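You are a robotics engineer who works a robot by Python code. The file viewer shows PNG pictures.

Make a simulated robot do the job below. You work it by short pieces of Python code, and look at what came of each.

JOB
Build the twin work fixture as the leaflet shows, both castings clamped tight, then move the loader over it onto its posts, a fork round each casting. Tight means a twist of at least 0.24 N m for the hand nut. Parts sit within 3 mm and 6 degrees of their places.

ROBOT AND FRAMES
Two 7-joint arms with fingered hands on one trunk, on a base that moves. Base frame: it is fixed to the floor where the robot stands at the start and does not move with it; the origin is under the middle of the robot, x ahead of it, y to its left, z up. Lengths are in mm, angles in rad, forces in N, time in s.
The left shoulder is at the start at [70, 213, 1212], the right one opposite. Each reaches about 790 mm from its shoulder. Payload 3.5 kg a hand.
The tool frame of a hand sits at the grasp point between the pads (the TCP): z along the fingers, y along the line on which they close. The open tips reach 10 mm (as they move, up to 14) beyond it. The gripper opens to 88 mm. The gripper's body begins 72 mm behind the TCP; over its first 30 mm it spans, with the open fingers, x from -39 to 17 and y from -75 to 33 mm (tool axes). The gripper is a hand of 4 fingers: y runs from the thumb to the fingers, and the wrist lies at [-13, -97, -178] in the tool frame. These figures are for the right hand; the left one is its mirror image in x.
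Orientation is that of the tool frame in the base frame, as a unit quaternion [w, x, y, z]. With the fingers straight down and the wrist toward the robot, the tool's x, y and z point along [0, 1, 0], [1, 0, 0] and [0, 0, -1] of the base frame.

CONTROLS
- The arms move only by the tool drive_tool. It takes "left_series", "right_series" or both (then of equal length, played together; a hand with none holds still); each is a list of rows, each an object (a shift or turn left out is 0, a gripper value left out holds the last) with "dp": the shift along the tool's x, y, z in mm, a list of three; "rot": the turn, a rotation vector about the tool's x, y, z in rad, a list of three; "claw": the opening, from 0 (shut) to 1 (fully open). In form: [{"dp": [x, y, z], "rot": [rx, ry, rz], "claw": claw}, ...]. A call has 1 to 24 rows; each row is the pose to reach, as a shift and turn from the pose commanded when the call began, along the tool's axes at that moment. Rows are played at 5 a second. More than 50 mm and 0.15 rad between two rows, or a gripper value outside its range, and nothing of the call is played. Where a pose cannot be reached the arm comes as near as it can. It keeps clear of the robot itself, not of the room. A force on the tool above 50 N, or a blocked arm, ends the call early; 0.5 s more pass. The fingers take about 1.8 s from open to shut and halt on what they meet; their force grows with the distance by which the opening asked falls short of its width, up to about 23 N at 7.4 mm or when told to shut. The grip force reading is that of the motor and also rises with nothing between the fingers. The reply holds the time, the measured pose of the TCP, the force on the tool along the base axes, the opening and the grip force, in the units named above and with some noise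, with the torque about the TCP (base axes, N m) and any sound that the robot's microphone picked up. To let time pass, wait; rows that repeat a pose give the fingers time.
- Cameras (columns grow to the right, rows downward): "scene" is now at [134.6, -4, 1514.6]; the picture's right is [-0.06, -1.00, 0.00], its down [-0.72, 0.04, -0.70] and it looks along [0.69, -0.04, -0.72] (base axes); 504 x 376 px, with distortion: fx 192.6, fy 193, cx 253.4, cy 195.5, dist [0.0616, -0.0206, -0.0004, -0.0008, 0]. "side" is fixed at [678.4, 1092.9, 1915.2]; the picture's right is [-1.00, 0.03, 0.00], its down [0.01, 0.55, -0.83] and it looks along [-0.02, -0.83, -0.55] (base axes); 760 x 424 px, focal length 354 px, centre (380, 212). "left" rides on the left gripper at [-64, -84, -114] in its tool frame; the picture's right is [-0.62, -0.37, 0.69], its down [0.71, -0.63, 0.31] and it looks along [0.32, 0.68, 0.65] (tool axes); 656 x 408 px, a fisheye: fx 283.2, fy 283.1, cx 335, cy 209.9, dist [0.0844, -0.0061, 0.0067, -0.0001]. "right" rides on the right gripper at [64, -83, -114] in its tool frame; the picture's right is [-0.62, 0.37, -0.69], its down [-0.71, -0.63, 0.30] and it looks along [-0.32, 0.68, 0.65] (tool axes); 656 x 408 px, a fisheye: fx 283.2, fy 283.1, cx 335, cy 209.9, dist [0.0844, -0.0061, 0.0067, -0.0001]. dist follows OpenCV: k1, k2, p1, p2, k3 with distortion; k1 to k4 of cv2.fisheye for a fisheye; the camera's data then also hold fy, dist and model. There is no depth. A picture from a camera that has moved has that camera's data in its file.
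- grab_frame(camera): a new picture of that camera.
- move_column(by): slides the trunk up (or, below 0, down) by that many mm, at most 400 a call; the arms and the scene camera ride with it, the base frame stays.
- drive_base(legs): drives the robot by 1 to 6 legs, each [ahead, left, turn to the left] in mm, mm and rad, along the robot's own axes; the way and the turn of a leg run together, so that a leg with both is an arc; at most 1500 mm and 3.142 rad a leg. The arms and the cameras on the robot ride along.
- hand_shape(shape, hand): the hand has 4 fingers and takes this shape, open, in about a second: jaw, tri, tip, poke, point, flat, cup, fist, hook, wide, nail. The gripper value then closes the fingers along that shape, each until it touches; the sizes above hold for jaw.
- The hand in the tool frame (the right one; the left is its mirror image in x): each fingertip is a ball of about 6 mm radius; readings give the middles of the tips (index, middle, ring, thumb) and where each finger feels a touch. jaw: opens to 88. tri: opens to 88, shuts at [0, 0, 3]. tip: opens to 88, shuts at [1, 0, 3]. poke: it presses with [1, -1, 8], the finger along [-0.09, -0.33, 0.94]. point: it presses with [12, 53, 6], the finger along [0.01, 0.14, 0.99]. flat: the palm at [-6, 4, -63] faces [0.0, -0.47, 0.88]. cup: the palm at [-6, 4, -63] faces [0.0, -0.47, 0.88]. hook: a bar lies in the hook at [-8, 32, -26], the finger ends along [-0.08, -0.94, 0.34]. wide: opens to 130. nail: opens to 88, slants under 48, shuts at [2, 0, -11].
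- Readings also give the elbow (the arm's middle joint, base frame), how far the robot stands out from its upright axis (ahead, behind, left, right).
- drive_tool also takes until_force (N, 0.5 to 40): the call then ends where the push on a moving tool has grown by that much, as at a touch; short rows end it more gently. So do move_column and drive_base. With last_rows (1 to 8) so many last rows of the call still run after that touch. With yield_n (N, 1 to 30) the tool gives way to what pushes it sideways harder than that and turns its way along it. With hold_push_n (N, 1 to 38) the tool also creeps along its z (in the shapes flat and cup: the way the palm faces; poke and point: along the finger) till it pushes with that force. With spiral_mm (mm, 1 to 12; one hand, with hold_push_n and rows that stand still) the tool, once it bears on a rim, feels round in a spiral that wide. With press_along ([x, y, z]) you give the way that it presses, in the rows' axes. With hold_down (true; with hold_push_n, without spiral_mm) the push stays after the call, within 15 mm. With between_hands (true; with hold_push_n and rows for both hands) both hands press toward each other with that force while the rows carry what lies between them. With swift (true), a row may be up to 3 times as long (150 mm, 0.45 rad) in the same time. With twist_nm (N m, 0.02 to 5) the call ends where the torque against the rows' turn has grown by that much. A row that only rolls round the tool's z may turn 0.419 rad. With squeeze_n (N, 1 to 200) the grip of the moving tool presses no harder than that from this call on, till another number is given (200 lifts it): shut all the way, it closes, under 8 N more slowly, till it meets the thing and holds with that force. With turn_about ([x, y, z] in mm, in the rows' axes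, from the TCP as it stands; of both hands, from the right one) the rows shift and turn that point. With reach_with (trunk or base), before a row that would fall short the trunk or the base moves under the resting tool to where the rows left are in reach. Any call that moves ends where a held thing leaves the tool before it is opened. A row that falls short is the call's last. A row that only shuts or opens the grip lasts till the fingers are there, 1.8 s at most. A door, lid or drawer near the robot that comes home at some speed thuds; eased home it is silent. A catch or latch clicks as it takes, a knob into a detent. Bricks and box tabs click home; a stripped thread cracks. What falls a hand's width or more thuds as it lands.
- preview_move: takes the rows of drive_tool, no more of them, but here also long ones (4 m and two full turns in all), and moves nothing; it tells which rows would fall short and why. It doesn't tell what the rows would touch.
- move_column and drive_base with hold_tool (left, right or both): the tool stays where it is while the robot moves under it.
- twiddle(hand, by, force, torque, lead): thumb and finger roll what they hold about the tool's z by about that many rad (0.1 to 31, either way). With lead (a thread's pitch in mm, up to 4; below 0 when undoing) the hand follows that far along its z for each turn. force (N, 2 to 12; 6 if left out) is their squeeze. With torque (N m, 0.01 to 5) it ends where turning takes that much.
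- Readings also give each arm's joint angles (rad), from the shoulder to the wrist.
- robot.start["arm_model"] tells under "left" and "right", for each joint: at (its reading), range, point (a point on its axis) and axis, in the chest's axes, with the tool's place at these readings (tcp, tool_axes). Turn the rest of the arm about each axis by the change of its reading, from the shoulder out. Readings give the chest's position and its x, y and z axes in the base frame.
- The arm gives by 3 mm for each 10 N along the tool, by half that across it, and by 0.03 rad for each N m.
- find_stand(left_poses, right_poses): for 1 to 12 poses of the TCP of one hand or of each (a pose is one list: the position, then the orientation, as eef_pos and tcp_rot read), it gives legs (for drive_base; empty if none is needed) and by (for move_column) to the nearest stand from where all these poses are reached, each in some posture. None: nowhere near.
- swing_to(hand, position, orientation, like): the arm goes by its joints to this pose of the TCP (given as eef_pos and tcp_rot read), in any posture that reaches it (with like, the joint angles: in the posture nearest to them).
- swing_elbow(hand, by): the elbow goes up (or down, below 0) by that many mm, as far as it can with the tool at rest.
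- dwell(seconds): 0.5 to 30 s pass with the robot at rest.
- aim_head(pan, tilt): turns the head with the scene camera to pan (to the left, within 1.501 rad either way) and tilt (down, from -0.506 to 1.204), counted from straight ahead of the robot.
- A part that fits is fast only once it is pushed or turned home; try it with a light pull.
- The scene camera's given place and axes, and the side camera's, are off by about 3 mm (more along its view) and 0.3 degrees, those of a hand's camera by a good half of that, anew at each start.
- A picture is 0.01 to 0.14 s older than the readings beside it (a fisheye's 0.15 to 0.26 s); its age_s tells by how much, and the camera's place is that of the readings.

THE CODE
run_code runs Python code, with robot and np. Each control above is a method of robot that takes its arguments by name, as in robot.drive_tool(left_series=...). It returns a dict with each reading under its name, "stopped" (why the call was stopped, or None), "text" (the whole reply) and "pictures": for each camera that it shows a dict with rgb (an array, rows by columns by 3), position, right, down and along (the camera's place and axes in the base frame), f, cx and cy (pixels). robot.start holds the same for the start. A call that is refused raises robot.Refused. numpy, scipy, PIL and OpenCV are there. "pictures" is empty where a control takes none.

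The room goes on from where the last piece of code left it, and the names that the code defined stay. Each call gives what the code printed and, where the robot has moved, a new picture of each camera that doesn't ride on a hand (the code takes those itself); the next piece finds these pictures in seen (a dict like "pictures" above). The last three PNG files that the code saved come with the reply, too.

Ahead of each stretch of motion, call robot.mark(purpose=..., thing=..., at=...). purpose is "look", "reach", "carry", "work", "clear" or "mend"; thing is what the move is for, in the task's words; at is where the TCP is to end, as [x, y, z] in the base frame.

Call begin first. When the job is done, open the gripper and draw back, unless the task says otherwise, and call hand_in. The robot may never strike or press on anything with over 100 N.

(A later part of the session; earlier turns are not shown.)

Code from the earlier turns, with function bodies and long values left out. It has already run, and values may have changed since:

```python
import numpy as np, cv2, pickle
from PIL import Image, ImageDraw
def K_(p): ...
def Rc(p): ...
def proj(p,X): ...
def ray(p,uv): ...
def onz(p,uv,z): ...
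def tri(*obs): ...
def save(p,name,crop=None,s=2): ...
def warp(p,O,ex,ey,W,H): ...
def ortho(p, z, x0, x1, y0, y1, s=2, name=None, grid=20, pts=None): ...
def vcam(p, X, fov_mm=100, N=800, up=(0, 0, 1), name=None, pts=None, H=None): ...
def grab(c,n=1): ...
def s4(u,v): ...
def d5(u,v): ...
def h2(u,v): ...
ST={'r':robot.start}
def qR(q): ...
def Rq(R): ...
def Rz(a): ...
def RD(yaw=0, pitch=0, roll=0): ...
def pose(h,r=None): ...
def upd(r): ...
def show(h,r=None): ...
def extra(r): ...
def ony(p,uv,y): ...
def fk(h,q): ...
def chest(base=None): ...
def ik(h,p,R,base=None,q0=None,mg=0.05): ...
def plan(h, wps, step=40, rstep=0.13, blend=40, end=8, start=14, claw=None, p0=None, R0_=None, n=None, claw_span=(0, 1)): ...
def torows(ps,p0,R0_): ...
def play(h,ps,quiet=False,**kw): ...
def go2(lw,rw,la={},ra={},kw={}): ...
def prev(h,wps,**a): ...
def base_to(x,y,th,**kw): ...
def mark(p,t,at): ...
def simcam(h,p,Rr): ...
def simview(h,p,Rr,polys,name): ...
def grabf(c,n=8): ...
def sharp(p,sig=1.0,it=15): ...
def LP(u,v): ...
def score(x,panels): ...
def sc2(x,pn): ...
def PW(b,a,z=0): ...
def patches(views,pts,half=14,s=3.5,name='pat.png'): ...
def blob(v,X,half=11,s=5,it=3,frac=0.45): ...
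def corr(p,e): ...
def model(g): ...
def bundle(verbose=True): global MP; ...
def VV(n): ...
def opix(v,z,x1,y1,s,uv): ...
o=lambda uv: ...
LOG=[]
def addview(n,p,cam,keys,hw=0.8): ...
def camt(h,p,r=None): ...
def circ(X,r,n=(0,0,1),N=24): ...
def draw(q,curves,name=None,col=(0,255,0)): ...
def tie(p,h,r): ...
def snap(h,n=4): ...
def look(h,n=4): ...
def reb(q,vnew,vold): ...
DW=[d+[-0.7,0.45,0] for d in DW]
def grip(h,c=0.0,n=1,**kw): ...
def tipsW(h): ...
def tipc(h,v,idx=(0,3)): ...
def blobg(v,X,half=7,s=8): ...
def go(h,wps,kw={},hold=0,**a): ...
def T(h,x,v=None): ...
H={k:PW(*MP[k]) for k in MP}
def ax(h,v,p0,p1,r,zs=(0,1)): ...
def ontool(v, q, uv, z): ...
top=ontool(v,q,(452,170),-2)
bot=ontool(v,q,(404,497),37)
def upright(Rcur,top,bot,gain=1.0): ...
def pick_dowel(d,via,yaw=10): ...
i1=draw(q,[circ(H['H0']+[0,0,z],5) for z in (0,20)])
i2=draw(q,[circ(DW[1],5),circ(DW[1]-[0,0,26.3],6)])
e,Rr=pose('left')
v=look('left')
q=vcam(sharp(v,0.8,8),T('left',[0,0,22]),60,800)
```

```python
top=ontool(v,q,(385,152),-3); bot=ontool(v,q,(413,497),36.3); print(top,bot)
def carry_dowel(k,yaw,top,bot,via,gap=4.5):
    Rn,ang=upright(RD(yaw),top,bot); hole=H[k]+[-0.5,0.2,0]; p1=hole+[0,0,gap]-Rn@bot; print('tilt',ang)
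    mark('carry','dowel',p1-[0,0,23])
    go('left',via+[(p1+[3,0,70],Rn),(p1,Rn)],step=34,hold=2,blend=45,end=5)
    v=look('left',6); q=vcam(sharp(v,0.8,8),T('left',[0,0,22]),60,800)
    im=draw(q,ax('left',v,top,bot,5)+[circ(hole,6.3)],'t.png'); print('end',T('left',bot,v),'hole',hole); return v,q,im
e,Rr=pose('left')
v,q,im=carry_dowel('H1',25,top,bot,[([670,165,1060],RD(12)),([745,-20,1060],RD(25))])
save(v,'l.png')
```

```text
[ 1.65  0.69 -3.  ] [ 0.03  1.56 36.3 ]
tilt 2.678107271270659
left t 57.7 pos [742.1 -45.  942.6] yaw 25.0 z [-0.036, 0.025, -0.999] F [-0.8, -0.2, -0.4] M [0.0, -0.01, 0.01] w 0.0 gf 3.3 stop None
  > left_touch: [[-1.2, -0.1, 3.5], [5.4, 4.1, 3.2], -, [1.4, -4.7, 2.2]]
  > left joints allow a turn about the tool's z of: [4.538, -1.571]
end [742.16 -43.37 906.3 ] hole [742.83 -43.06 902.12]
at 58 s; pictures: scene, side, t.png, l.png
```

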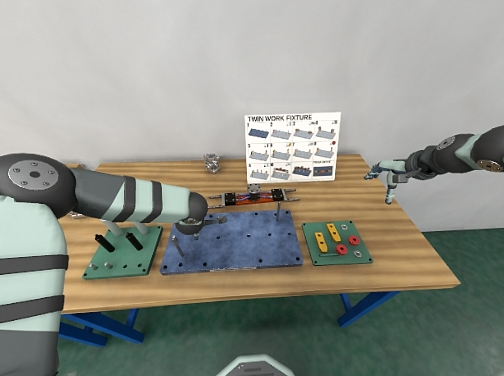

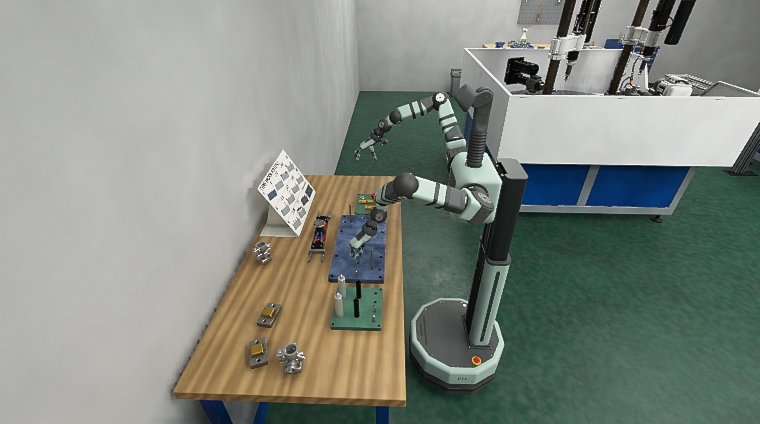

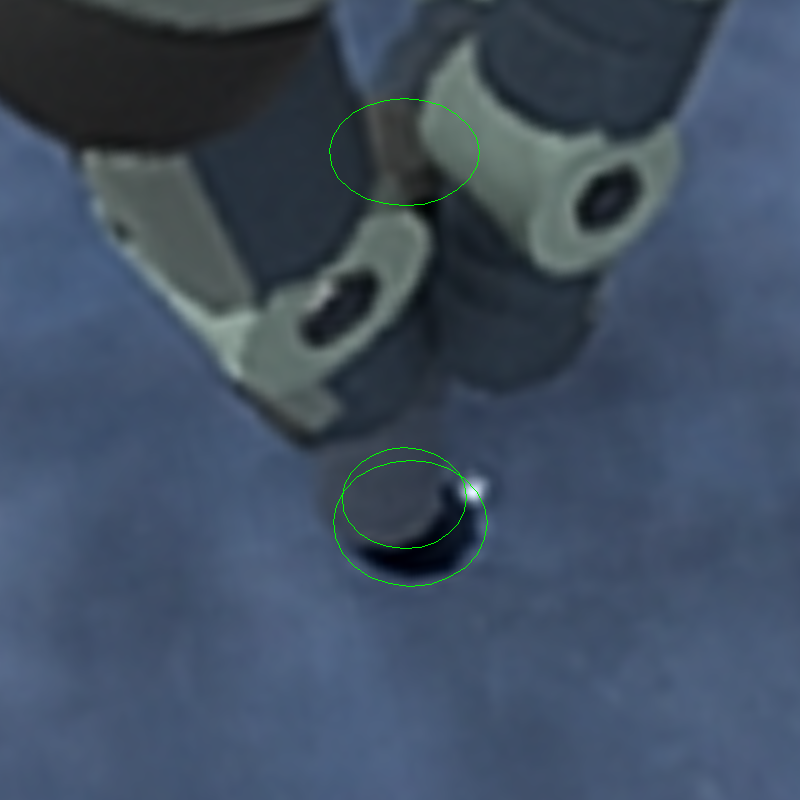

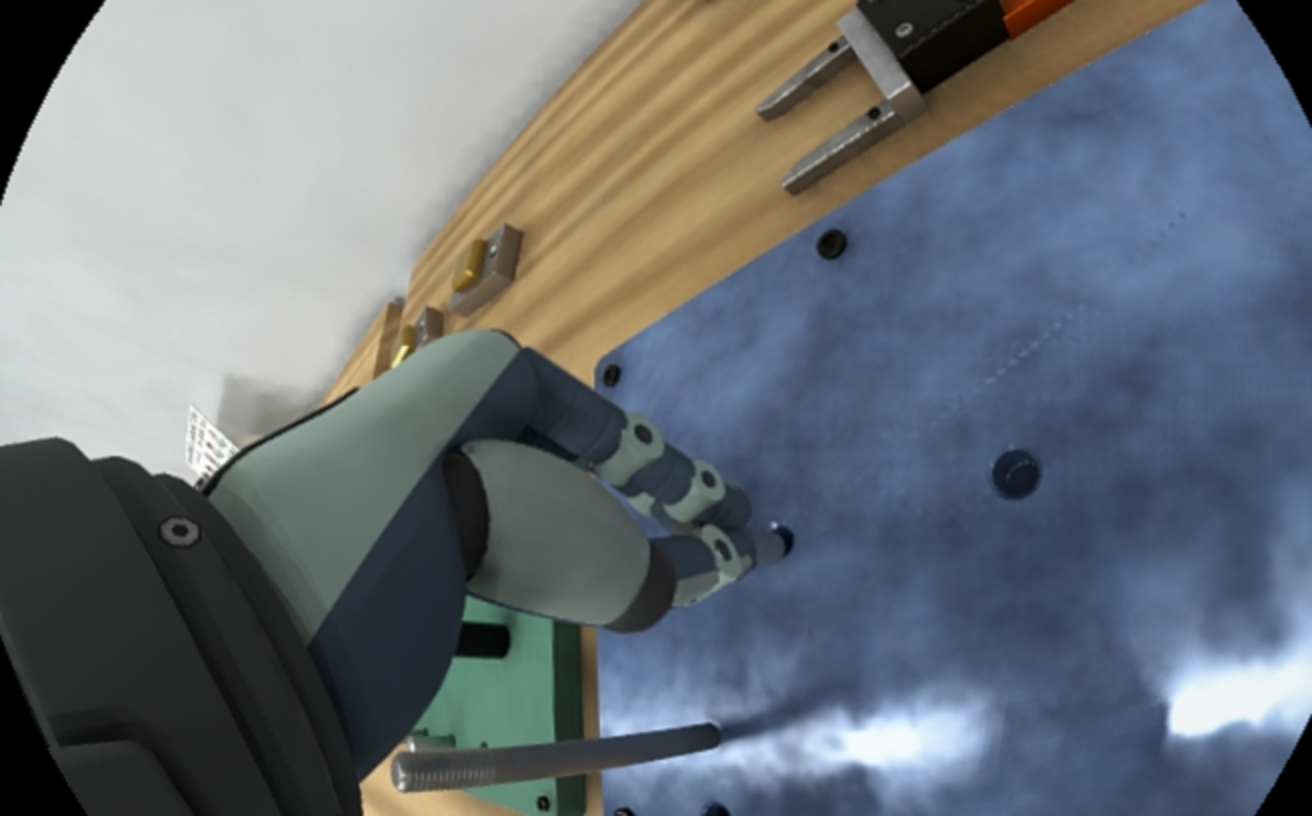

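```python
def insert(h,v,q,top,bot,hole,depth,uf=3,gain=1.0,pre=2.5,step=3):
    Rn,ang=upright(v['Rt'],top,bot,gain); e,Rr=pose(h)
    p1=hole+[0,0,pre]-Rn@bot+(e-v['eef']); print('tilt %.1f'%ang,'shift',hole-T(h,bot,v))
    ps=plan(h,[(p1,Rn)],step=5,rstep=0.03); ps+=[list(ps[-1])]
    n=int(np.ceil((depth+pre)/step)); ps+=[[p1-[0,0,(depth+pre)*(i+1)/n],Rn,None] for i in range(n)]
    r=play(h,ps,until_force=uf); print('end',T(h,bot),r[h+'_fingertips']); return r
top=ontool(v,q,(392,150),-3); bot=ontool(v,q,(380,490),36.3); hole=onz(q,(413,516),902.1); print(top,bot,hole)
insert('left',v,q,top,bot,hole,21)
v=look('left',6); q=vcam(sharp(v,0.8,8),T('left',[0,0,15]),60,800)
_=draw(q,ax('left',v,top,bot,5)+[circ(hole,6.3)],'t.png')
```

```text
[ 2.33  0.2  -3.  ] [ 1.96  0.77 36.3 ] [743.29 -42.59 902.1 ]
tilt 1.8 shift [ 2.65 -0.63 -4.3 ]
left t 60.9 pos [743.9 -44.1 918.7] yaw 25.0 z [-0.023, 0.008, -1.0] F [0.6, 0.8, 0.3] M [0.0, -0.03, 0.03] w 0.6 gf 5.2 stop stopped in row 11 (left hand): the force on the tool changed by as much as was asked; the commanded pose now lies on the row's line, as far along as the tool got
  > left_touch: [-, [6.0, 4.7, 3.4], -, [0.3, -3.5, 1.9]]
  > left joints allow a turn about the tool's z of: [4.538, -3.491]
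  > stopped in row 11 (left hand): the force on the tool changed by as much as was asked; the commanded pose now lies on the row's line, as far along as the tool got
end [742.92 -41.72 882.43] [[-6.0, -1.9, 1.4], [8.0, 7.9, 2.8], [20.6, -4.4, -53.2], [-0.6, -8.4, 2.4]]
at 61 s; pictures: scene, side, t.png
```

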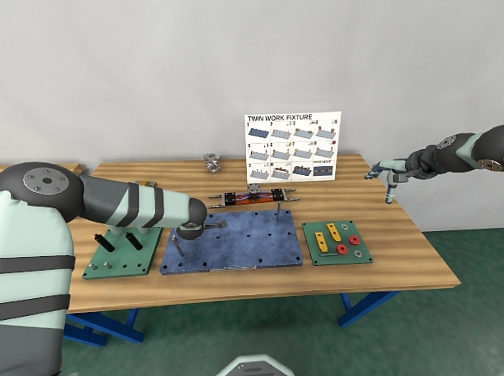

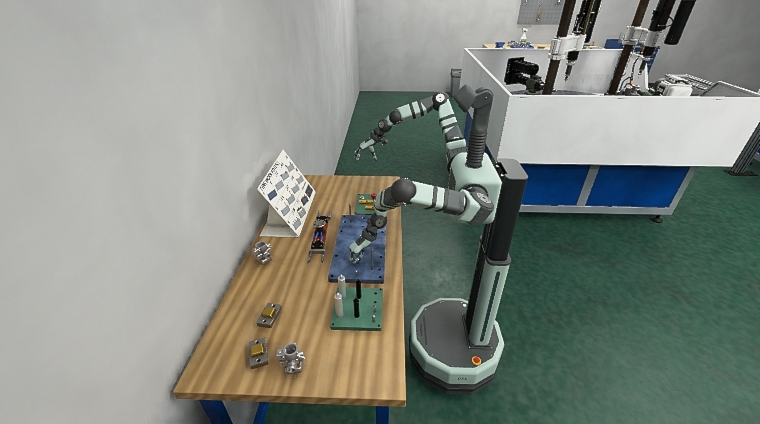

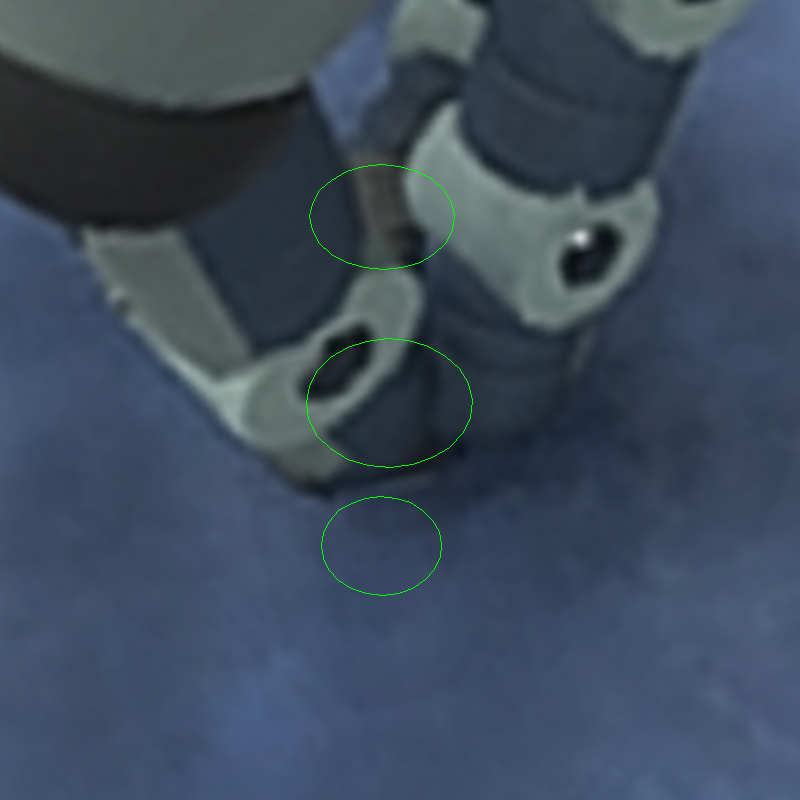

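```python
def hover_dowel(d,via,yaw=10):
    Rt=RD(yaw); g=d-Rt@np.array([0,1.8,0]); g[2]=920
    mark('reach','dowel',g)
    go('left',via+[(g+[-4,0,60],Rt),(g+[0,0,15],Rt)],step=36,claw=0.27,hold=2)
    v=look('left',4); q=vcam(sharp(v,0.8,8),d-[0,0,8],60,700); return v,q,draw(q,[circ(d-[0,0,1],5),circ(d-[0,0,26.3],6)])
def release(h,c,dz=40,Rn=None,thing='dowel',hold=2):
    e,Rr=pose(h); mark('clear',thing,e+[0,0,dz]); grip(h,c,1); go(h,[(e+[0,0,dz],Rn)],step=20,hold=hold)
release('left',0.27,42)
v=look('left',4); q=vcam(sharp(v,0.8,8),H['H1']+[0,0,10],60,700)
i1=draw(q,[circ(H['H1']+[0,0,z],5) for z in (0,22)])
v,q,i2=hover_dowel(DW[2],[([745,-35,1045],RD(22)),([670,190,1045],RD(10))])
Image.fromarray(np.hstack([i1,i2])).save('t.png')
```

```text
left t 62.5 pos [743.5 -44.7 917.5] yaw 25.0 z [-0.023, 0.008, -1.0] F [-0.1, 0.1, -0.1] M [0.02, 0.02, 0.0] w 25.2 gf 0.1 stop None
  > left joints allow a turn about the tool's z of: [4.538, -3.491]
  tips [[-8.1, 19.4, 3.0], [8.2, 17.8, 4.4], [20.5, -5.8, -47.2], [0.2, -19.0, 2.1]]
left t 63.7 pos [744.8 -44.1 961.5] yaw 25.0 z [-0.023, 0.008, -1.0] F [0.0, 0.3, -0.2] M [-0.02, -0.03, -0.01] w 24.7 gf 0.1 stop None
  > left joints allow a turn about the tool's z of: [4.538, -1.571]
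left t 67.8 pos [674.5 214.8 935.2] yaw 9.8 z [0.004, -0.001, -1.0] F [-1.1, -0.1, -0.4] M [0.0, 0.0, 0.06] w 24.7 gf 0.1 stop None
  > left joints allow a turn about the tool's z of: [3.665, -4.014]
at 68 s; pictures: scene, side, t.png
```

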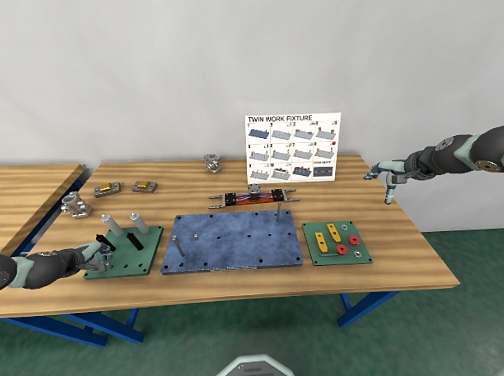

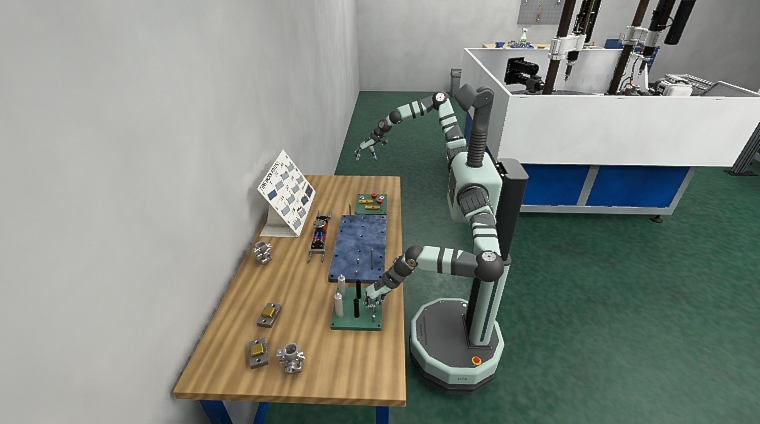

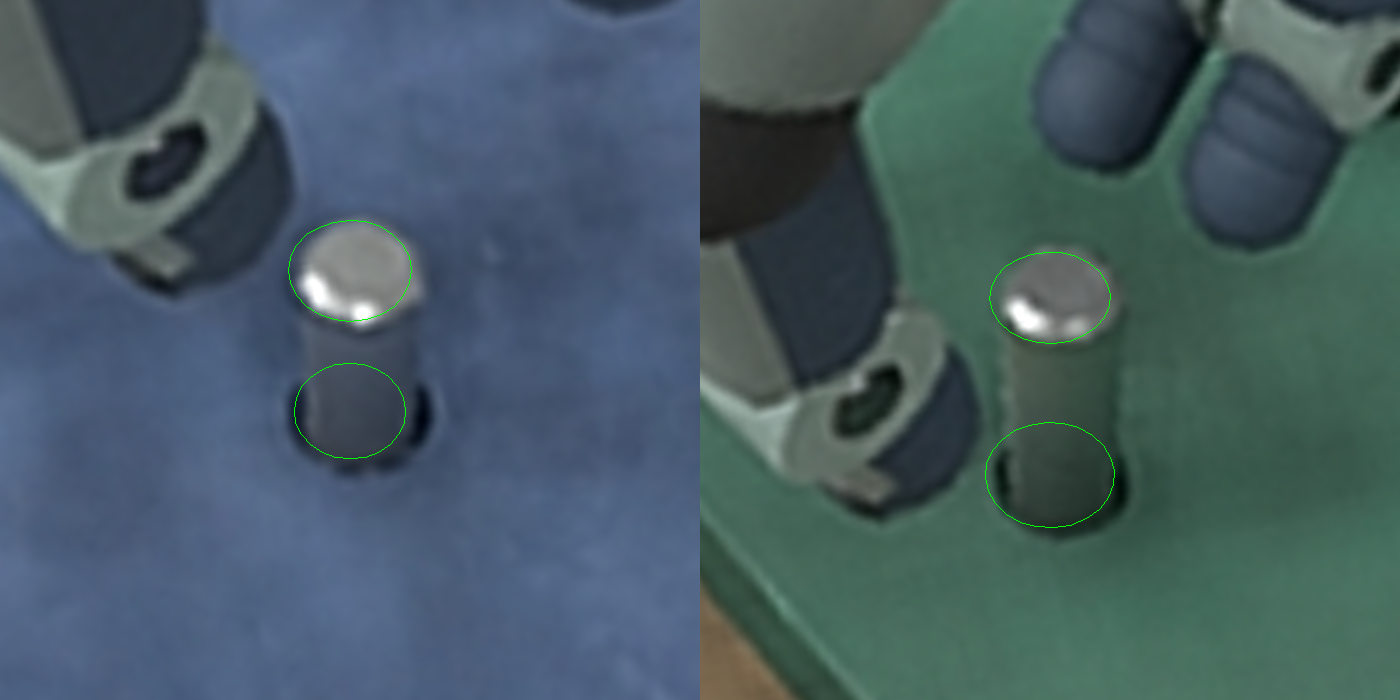

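```python
def take_dowel(v,q,uvt,uvb):
    a_=onz(q,uvt,923.5); b_=onz(q,uvb,897); d=(a_+b_)/2; e,Rr=pose('left')
    g=d-Rr@np.array([-0.4,1.8,0])+(e-v['eef']); g[2]=920; print(a_,b_,g)
    go('left',[(g,None)],step=10)
    r=grip('left',0.0,2,squeeze_n=5)
    if sum(not isinstance(t,str) and t is not None for t in [r['left_touch'][i] for i in (0,1,3)])<3: print('poor grip',r['left_touch']); return None,None
    e,Rr=pose('left'); mark('carry','dowel',e+[0,0,26])
    go('left',[(e+[0,0,26],None)],step=8,hold=2); print(ST['r']['left_fingertips'])
    v=look('left'); q=vcam(sharp(v,0.8,8),T('left',[0,0,22]),60,800)
    _=draw(q,ax('left',v,[0,2,-3],[0,2,36.3],5),'t.png'); return v,q
print(repr(LOG[-4][2].get('left_touch')))
v,q=take_dowel(v,q,(361,294),(361,481))
```

```text
[[-1.2, -0.1, 3.5], [5.4, 4.1, 3.2], None, [1.4, -4.7, 2.2]]
[676.67 214.8  923.5 ] [676.72 214.69 897.  ] [674.86 214.83 920.  ]
left t 68.6 pos [674.9 215.1 918.8] yaw 9.8 z [0.002, -0.001, -1.0] F [0.5, -0.5, 0.3] M [-0.01, -0.01, 0.04] w 24.7 gf 0.1 stop None
  > left joints allow a turn about the tool's z of: [3.84, -4.014]
left t 70.2 pos [675.2 215.3 919.3] yaw 10.0 z [0.004, -0.001, -1.0] F [1.4, 1.0, 0.6] M [0.03, 0.01, 0.01] w 0.0 gf 3.6 stop None
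  > left_touch: [[-3.9, 3.2, 3.6], [4.4, 5.0, 7.6], -, [-0.1, -4.0, 2.9]]
  > left joints allow a turn about the tool's z of: [3.84, -4.014]
  tips [[-7.6, 4.6, 4.3], [8.3, 7.8, 5.1], [21.5, -5.4, -49.4], [-0.6, -9.3, 3.3]]
left t 71.5 pos [674.5 214.9 945.5] yaw 10.0 z [0.003, -0.003, -1.0] F [0.5, 0.2, 0.0] M [0.01, 0.01, -0.02] w 0.0 gf 3.4 stop None
  > left_touch: [[-4.6, 2.0, 4.6], [4.4, 4.0, 5.4], -, [-0.4, -4.6, 2.7]]
  > left joints allow a turn about the tool's z of: [3.665, -4.014]
[[-9.0, 3.7, 4.1], [6.2, 6.3, 5.7], [20.7, -4.6, -50.6], [-0.6, -9.3, 3.3]]
at 72 s; pictures: scene, side, t.png
```

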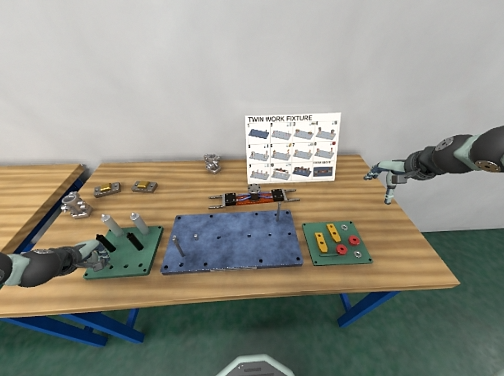

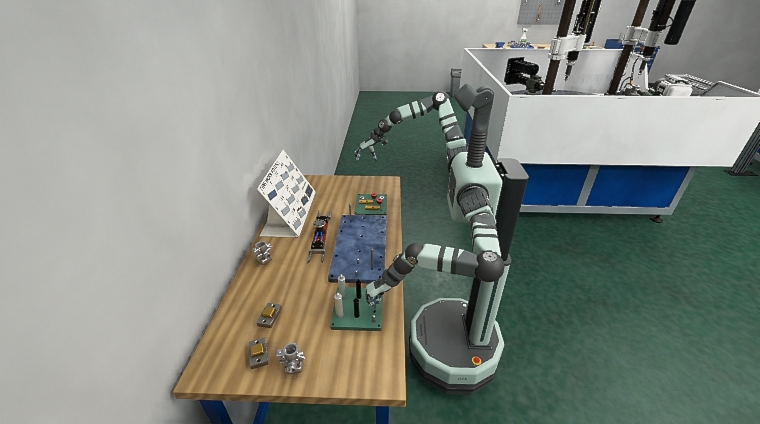

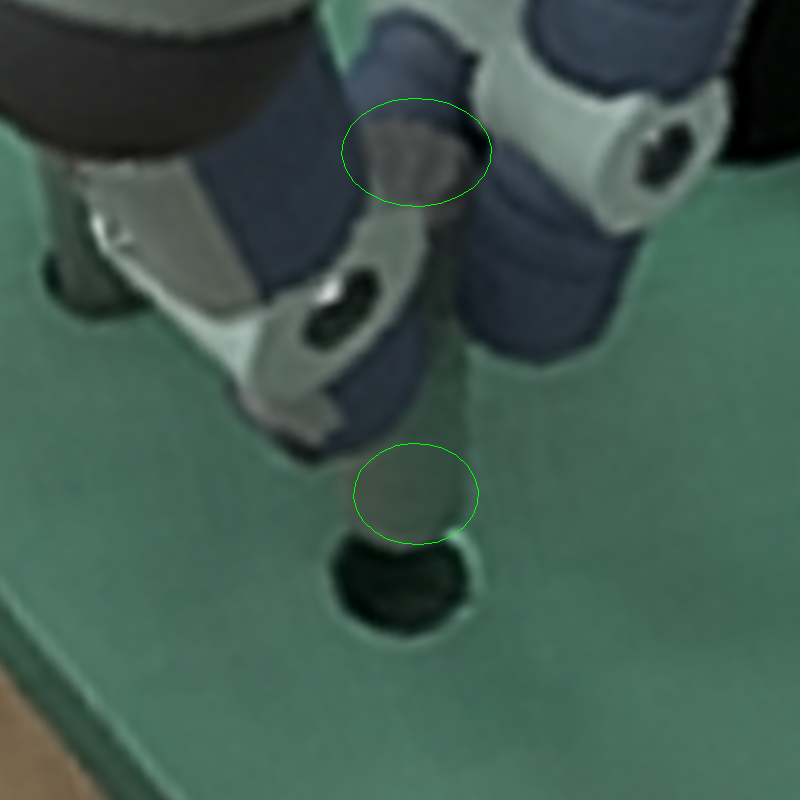

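```python
top=ontool(v,q,(402,170),-3); bot=ontool(v,q,(403,500),36.3); print(top,bot)
via=[([672,205,1055],RD(8)),([725,-285,1055],RD(-15))]
prev('left',via+[(H['H4']+[0,0,20],RD(-15))])
v,q,im=carry_dowel('H4',-15,top,bot,via)
vr=look('right',6); q2=vcam(sharp(vr,1.0,12),T('left',[0,0,22]),80,800)
Image.fromarray(np.hstack([im,draw(q2,ax('left',v,top,bot,5)+[circ(H['H4'],6.3)])])).save('t.png')
```

```text
[-0.28  0.02 -3.  ] [ 0.44  0.84 36.3 ]
22 every row is in reach
left fingertips at the last pose, as now bent (base frame): [[730.0, -315.0, 918.0], [736.0, -301.0, 917.0], [729.0, -285.0, 973.0], [719.0, -305.0, 919.0]]
tilt 1.5856483254991183
left t 78.1 pos [ 728.7 -306.9  942.1] yaw -14.8 z [-0.021, -0.011, -1.0] F [0.3, 0.2, -0.3] M [-0.01, 0.01, -0.01] w 0.0 gf 3.5 stop None
  > left_touch: [[-3.4, 1.4, 3.2], [4.7, 2.6, 5.5], -, [1.0, -4.9, 3.6]]
  > left joints allow a turn about the tool's z of: [2.094, -0.524]
end [ 728.87 -307.07  905.79] hole [ 727.12 -306.85  902.12]
at 78 s; pictures: scene, side, t.png
```

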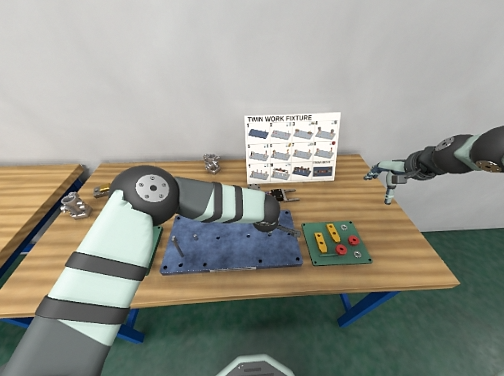

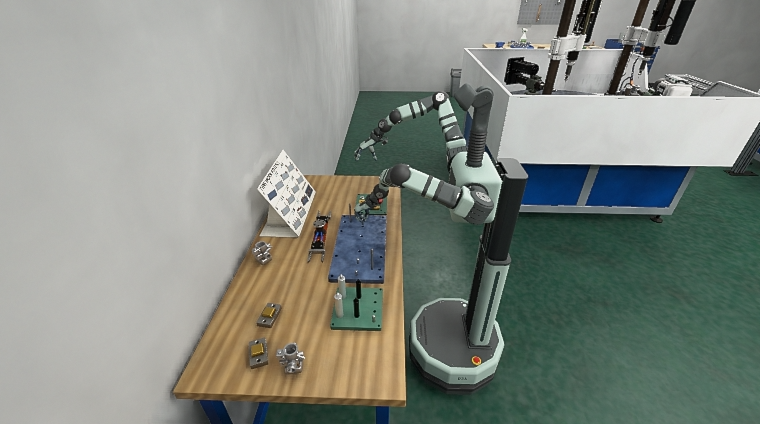

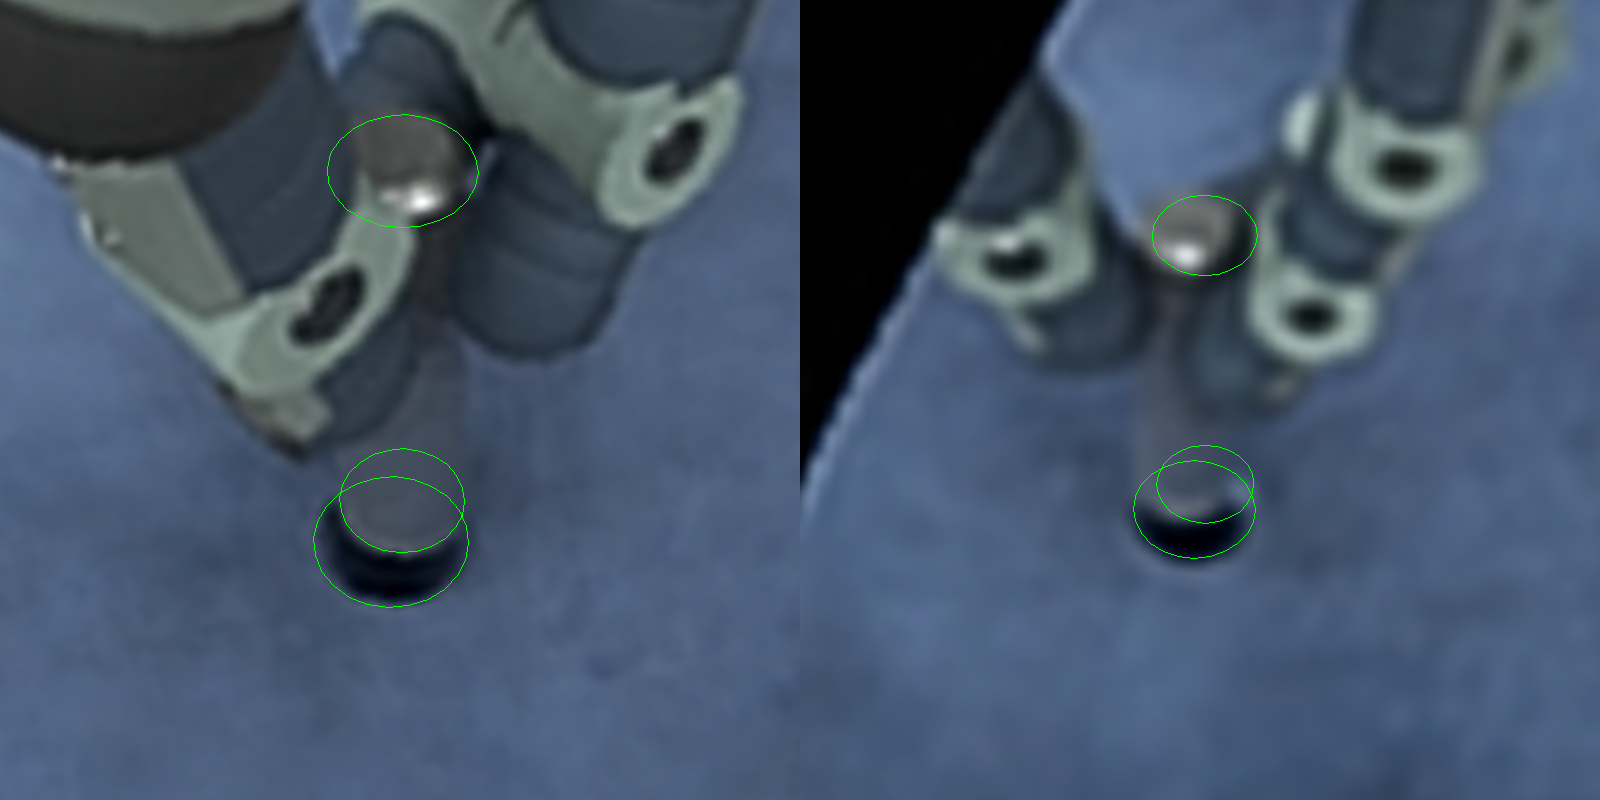

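```python
B_,_r=tri((q,(399,498)),(q2,(387,478))); Hh,_r2=tri((q,(393,538)),(q2,(390,514))); Tp,_r3=tri((q,(398,168)),(q2,(388,234)))
print(B_,_r,Hh,_r2,Tp,_r3,np.linalg.norm(Tp-B_))
toT=lambda v,X: v['Rt'].T@(X-v['eef'])
print(toT(v,B_),toT(v,Tp))
hole=onz(q,(393,538),902.1); print(hole)
d=(B_-Hh); bot=toT(v,hole+d); top=bot+v['Rt'].T@(Tp-B_); print(top,bot)
insert('left',v,q,top,bot,hole,21)
```

```text
[ 726.58 -307.81  909.24] [0.2, 0.2] [ 727.31 -306.97  901.81] [0.3, 0.3] [ 726.79 -307.7   947.15] [0.2, 0.2] 37.9159607884953
[-0.92 -1.25 32.91] [-1.34 -1.72 -5.  ]
[ 727.44 -306.87  902.1 ]
[-1.21 -1.64 -5.3 ] [-0.78 -1.16 32.61]
tilt 0.4 shift [ 0.74  0.83 -7.43]
left t 80.9 pos [ 730.3 -302.6  919.5] yaw -14.8 z [-0.02, -0.01, -1.0] F [0.7, 1.8, 0.1] M [0.06, -0.05, -0.02] w 0.0 gf 4.1 stop stopped in row 11 (left hand): the force on the tool changed by as much as was asked; the commanded pose now lies on the row's line, as far along as the tool got
  > left_touch: [[-3.6, 1.7, 3.6], [3.7, 3.6, 8.5], -, [-0.5, -3.8, 3.2]]
  > left joints allow a turn about the tool's z of: [2.094, -0.524]
  > stopped in row 11 (left hand): the force on the tool changed by as much as was asked; the commanded pose now lies on the row's line, as far along as the tool got
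end [ 728.33 -303.4   886.93] [[-8.3, 5.0, 3.2], [7.5, 6.1, 4.0], [20.8, -4.9, -52.7], [-1.5, -8.5, 2.7]]
at 81 s; pictures: scene, side
```

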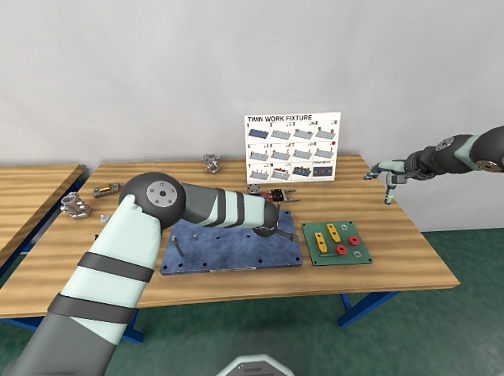

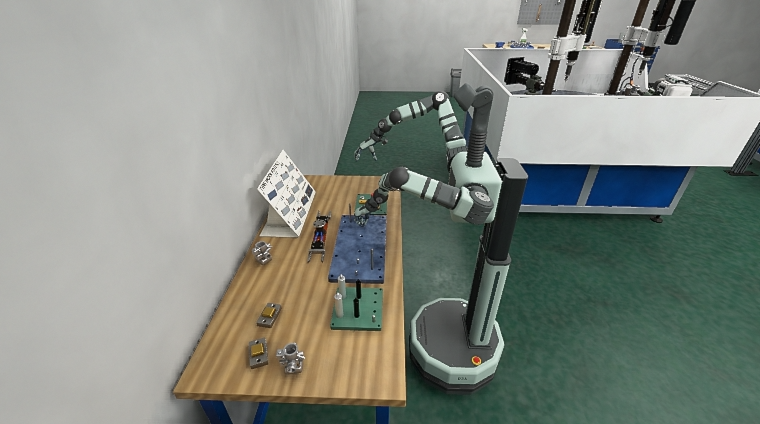

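```python
print(ST['r']['left_joint angles'],ST['r']['chest position'],ST['r']['chest axes'])
v=look('left',4); vr=look('right',4); X=H['H4']+[0,0,12]
cv_=[circ(H['H4']+[0,0,z],5) for z in (0,22)]
Image.fromarray(np.hstack([draw(vcam(sharp(v,0.8,8),X,60,800),cv_),draw(vcam(sharp(vr,1.0,12),X,80,800),cv_)])).save('t.png')
```

```text
[1.894, -0.171, 0.929, 1.497, 0.829, 0.264, -0.075] [218.3, -194.4, 1211.1] [[0.9984, -0.0564, -0.0033], [0.0564, 0.9984, 0.0017], [0.0032, -0.0019, 1.0]]
at 81 s; pictures: t.png
```

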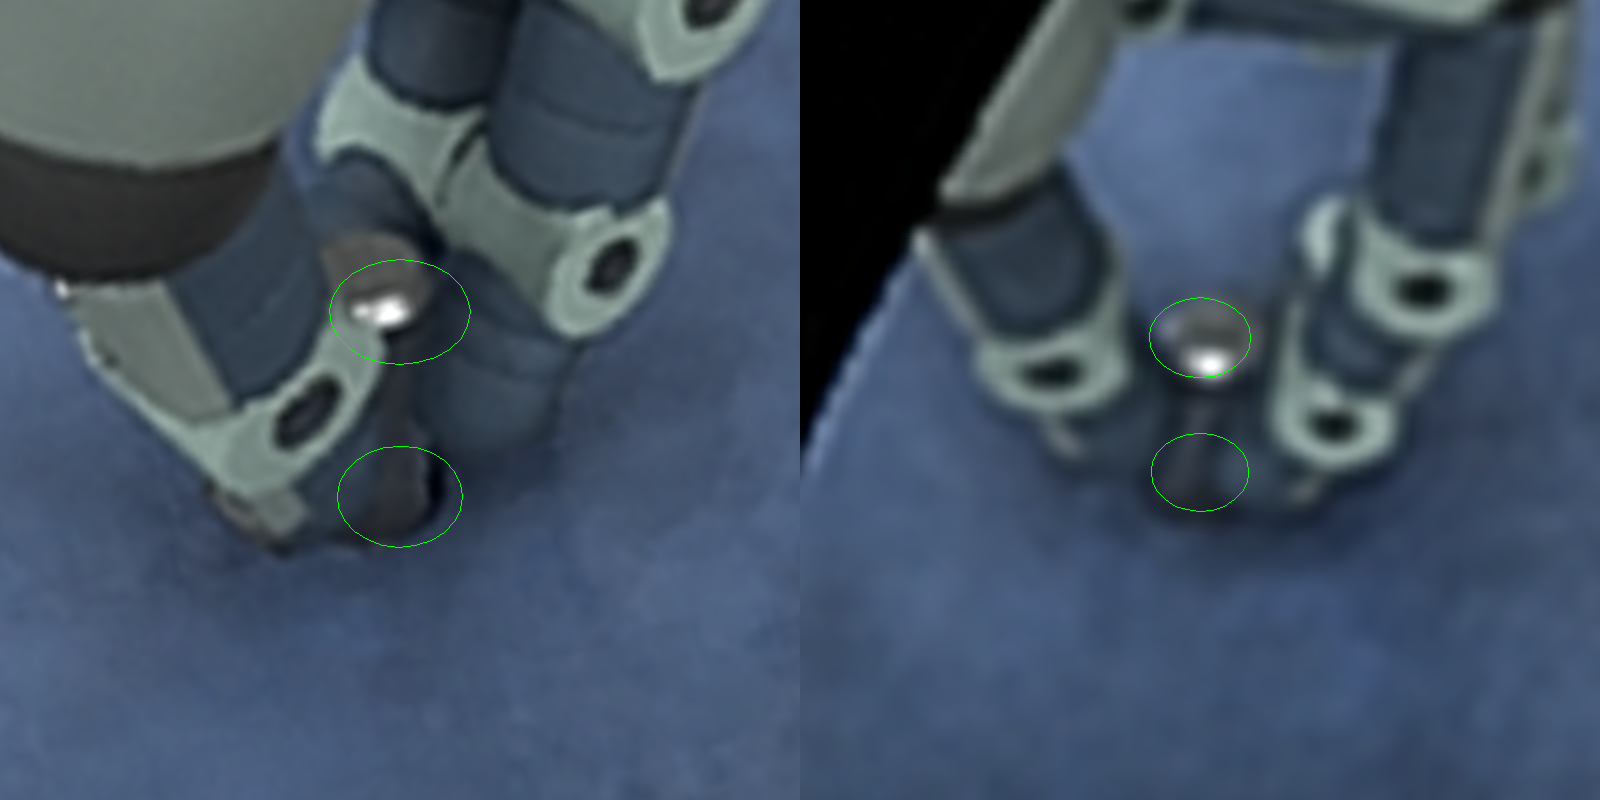

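```python
e,Rr=pose('left'); mark('clear','dowel',e+[0,0,40]); grip('left',0.27,1)
v,q,i2=hover_dowel(DW[3],[(e+[0,-1,50],None),([725,-285,1045],RD(-12)),([674,235,1045],RD(10))])
vr=look('right',4)
Image.fromarray(np.hstack([draw(vcam(sharp(vr,1.0,12),X,70,700),cv_),i2])).save('t.png')
```

```text
left t 82.2 pos [ 727.9 -306.   919.3] yaw -14.8 z [-0.021, -0.011, -1.0] F [0.4, -0.3, 0.4] M [0.02, 0.0, 0.03] w 21.8 gf 0.1 stop None
  > left joints allow a turn about the tool's z of: [2.094, -0.524]
  tips [[-7.0, 16.7, 3.0], [6.5, 18.4, 3.6], [21.2, -6.3, -47.1], [-0.1, -19.0, 2.9]]
left t 88.7 pos [679.1 259.8 934.9] yaw 9.8 z [0.003, 0.0, -1.0] F [-0.8, 0.0, -1.2] M [0.02, 0.01, 0.02] w 22.3 gf 0.1 stop None
  > left joints allow a turn about the tool's z of: [3.84, -4.363]
at 89 s; pictures: scene, side, t.png
```

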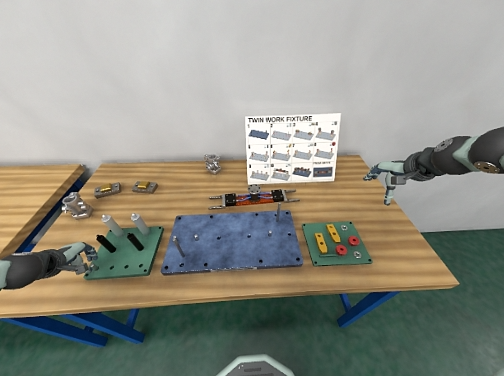

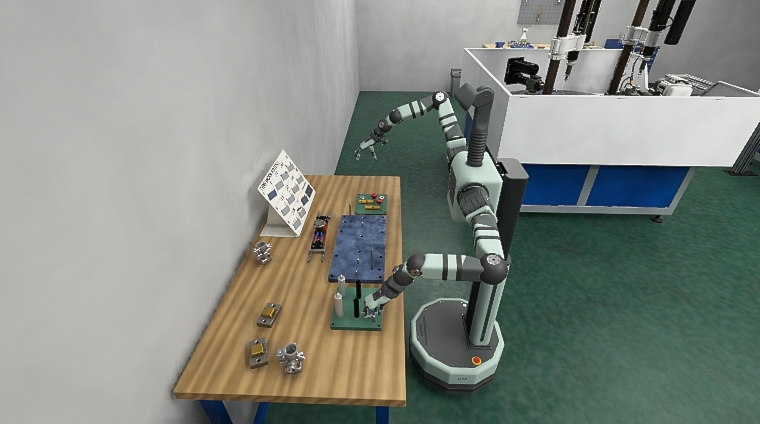

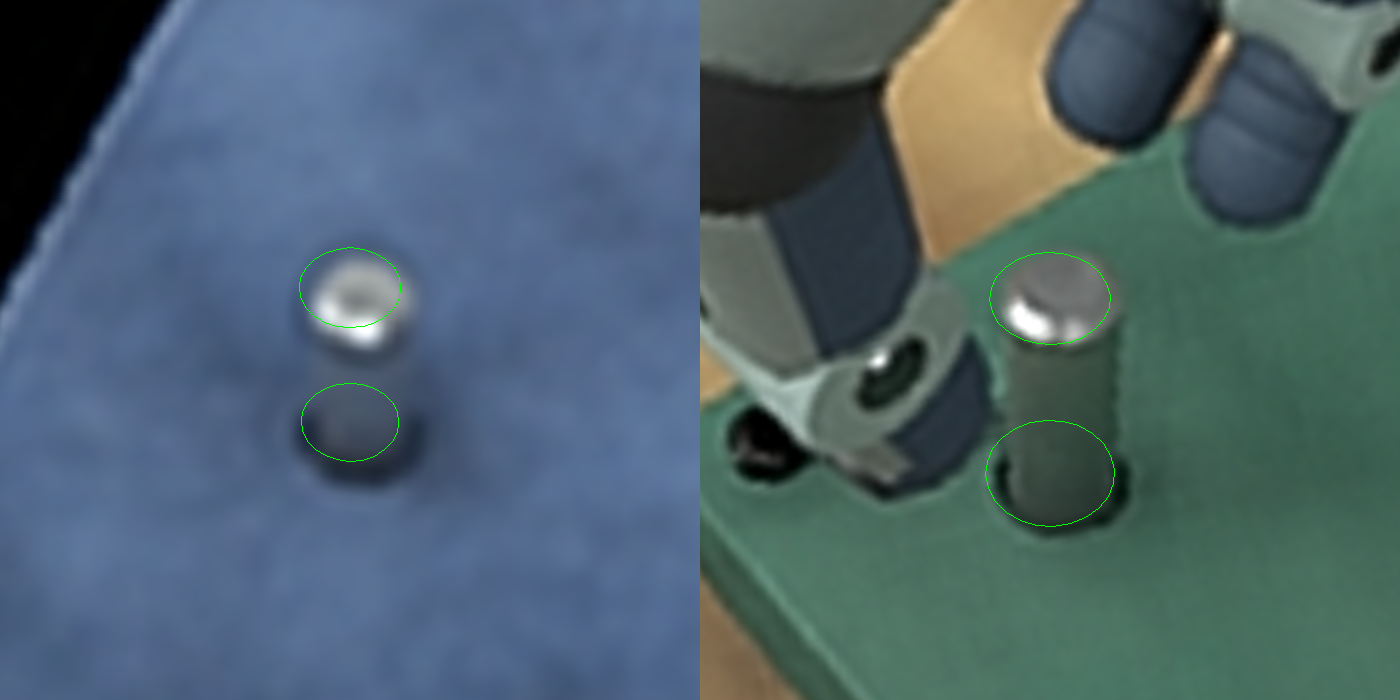

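```python
v,q=take_dowel(v,q,(361,298),(361,483))
```

```text
[678.96 258.37 923.5 ] [678.92 258.16 897.  ] [677.1  258.35 920.  ]
left t 89.4 pos [676.8 258.5 920.8] yaw 9.8 z [0.0, 0.0, -1.0] F [-0.9, 0.1, 0.1] M [-0.03, -0.03, -0.02] w 22.3 gf 0.2 stop None
  > left joints allow a turn about the tool's z of: [3.84, -4.363]
left t 91.1 pos [676.7 258.6 920.9] yaw 9.8 z [0.003, 0.0, -1.0] F [0.3, 0.7, 0.2] M [0.01, 0.02, 0.01] w 2.4 gf 3.6 stop None
  > left_touch: [[-2.5, 2.8, 2.4], [5.8, 6.1, 3.7], -, [1.3, -3.6, 3.4]]
  > left joints allow a turn about the tool's z of: [3.84, -4.363]
  tips [[-6.9, 4.0, 3.0], [6.3, 10.3, 3.3], [21.1, -4.6, -51.4], [-1.6, -7.5, 2.2]]
left t 92.4 pos [677.4 259.8 946.4] yaw 10.0 z [0.003, 0.0, -1.0] F [0.1, 0.2, 0.7] M [0.0, 0.01, 0.01] w 0.0 gf 3.8 stop None
  > left_touch: [[-2.3, 3.3, 3.0], [5.4, 6.1, 4.2], -, [0.2, -2.7, 3.8]]
  > left joints allow a turn about the tool's z of: [3.665, -4.363]
[[-7.6, 4.2, 3.6], [6.5, 8.9, 4.3], [20.9, -5.9, -52.6], [-1.6, -7.5, 2.2]]
at 92 s; pictures: scene, side, t.png
```

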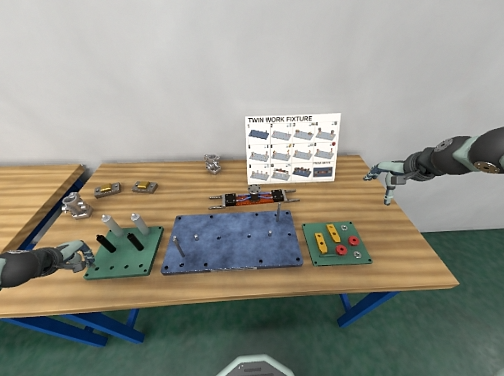

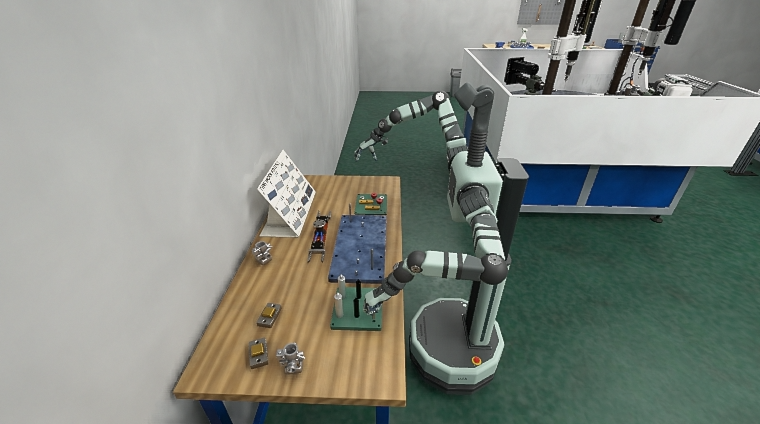

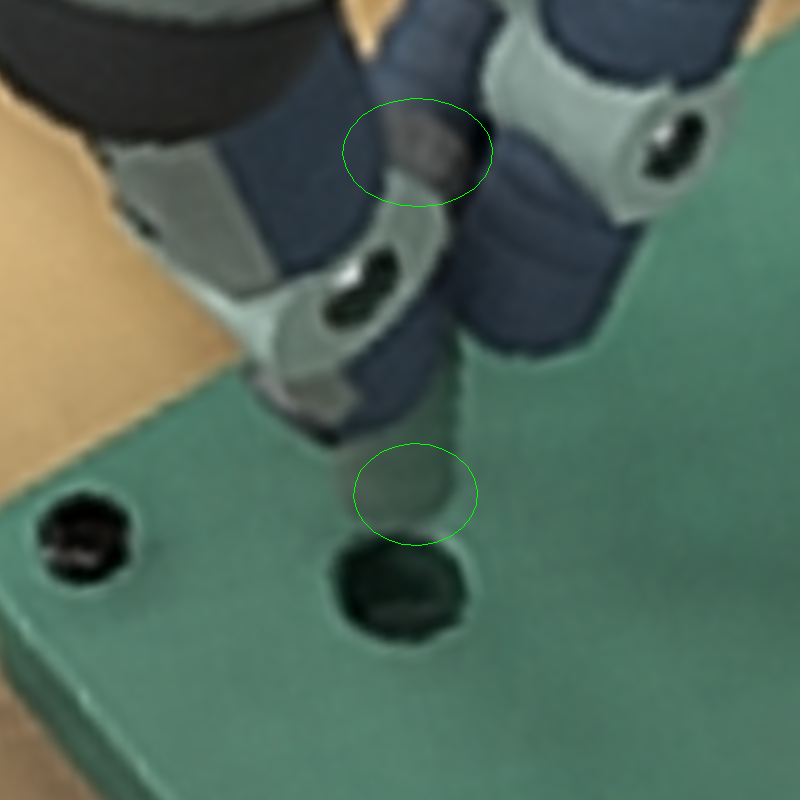

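```python
top=ontool(v,q,(413,158),-3); bot=ontool(v,q,(395,478),35); print(top,bot)
via=[([674,245,1055],RD(8)),([715,-355,1055],RD(-35))]
t=prev('left',via+[(H['H5']+[0,0,20],RD(-35))])
v,q,im=carry_dowel('H5',-35,top,bot,via)
vr=look('right',6); q2=vcam(sharp(vr,1.0,12),T('left',[0,0,22]),80,800)
Image.fromarray(np.hstack([im,draw(q2,ax('left',v,top,bot,5)+[circ(H['H5'],6.3)])])).save('t.png')
```

```text
[-0.11  1.34 -3.  ] [ 1.7   1.46 35.  ]
24 every row is in reach
left fingertips at the last pose, as now bent (base frame): [[721.0, -388.0, 918.0], [733.0, -380.0, 917.0], [729.0, -360.0, 973.0], [715.0, -377.0, 918.0]]
tilt 2.7366056387716315
left t 99.8 pos [ 719.6 -380.5  939.6] yaw -35.1 z [-0.031, -0.032, -0.999] F [0.3, -0.1, -0.7] M [-0.01, 0.0, -0.01] w 1.3 gf 4.1 stop None
  > left_touch: [[-2.4, 2.7, 2.5], [6.2, 5.6, 2.9], -, [1.5, -3.0, 3.0]]
  > left joints allow a turn about the tool's z of: [1.396, -0.524]
end [ 720.67 -381.1   904.55] hole [ 722.82 -378.96  902.12]
at 100 s; pictures: scene, side, t.png
```

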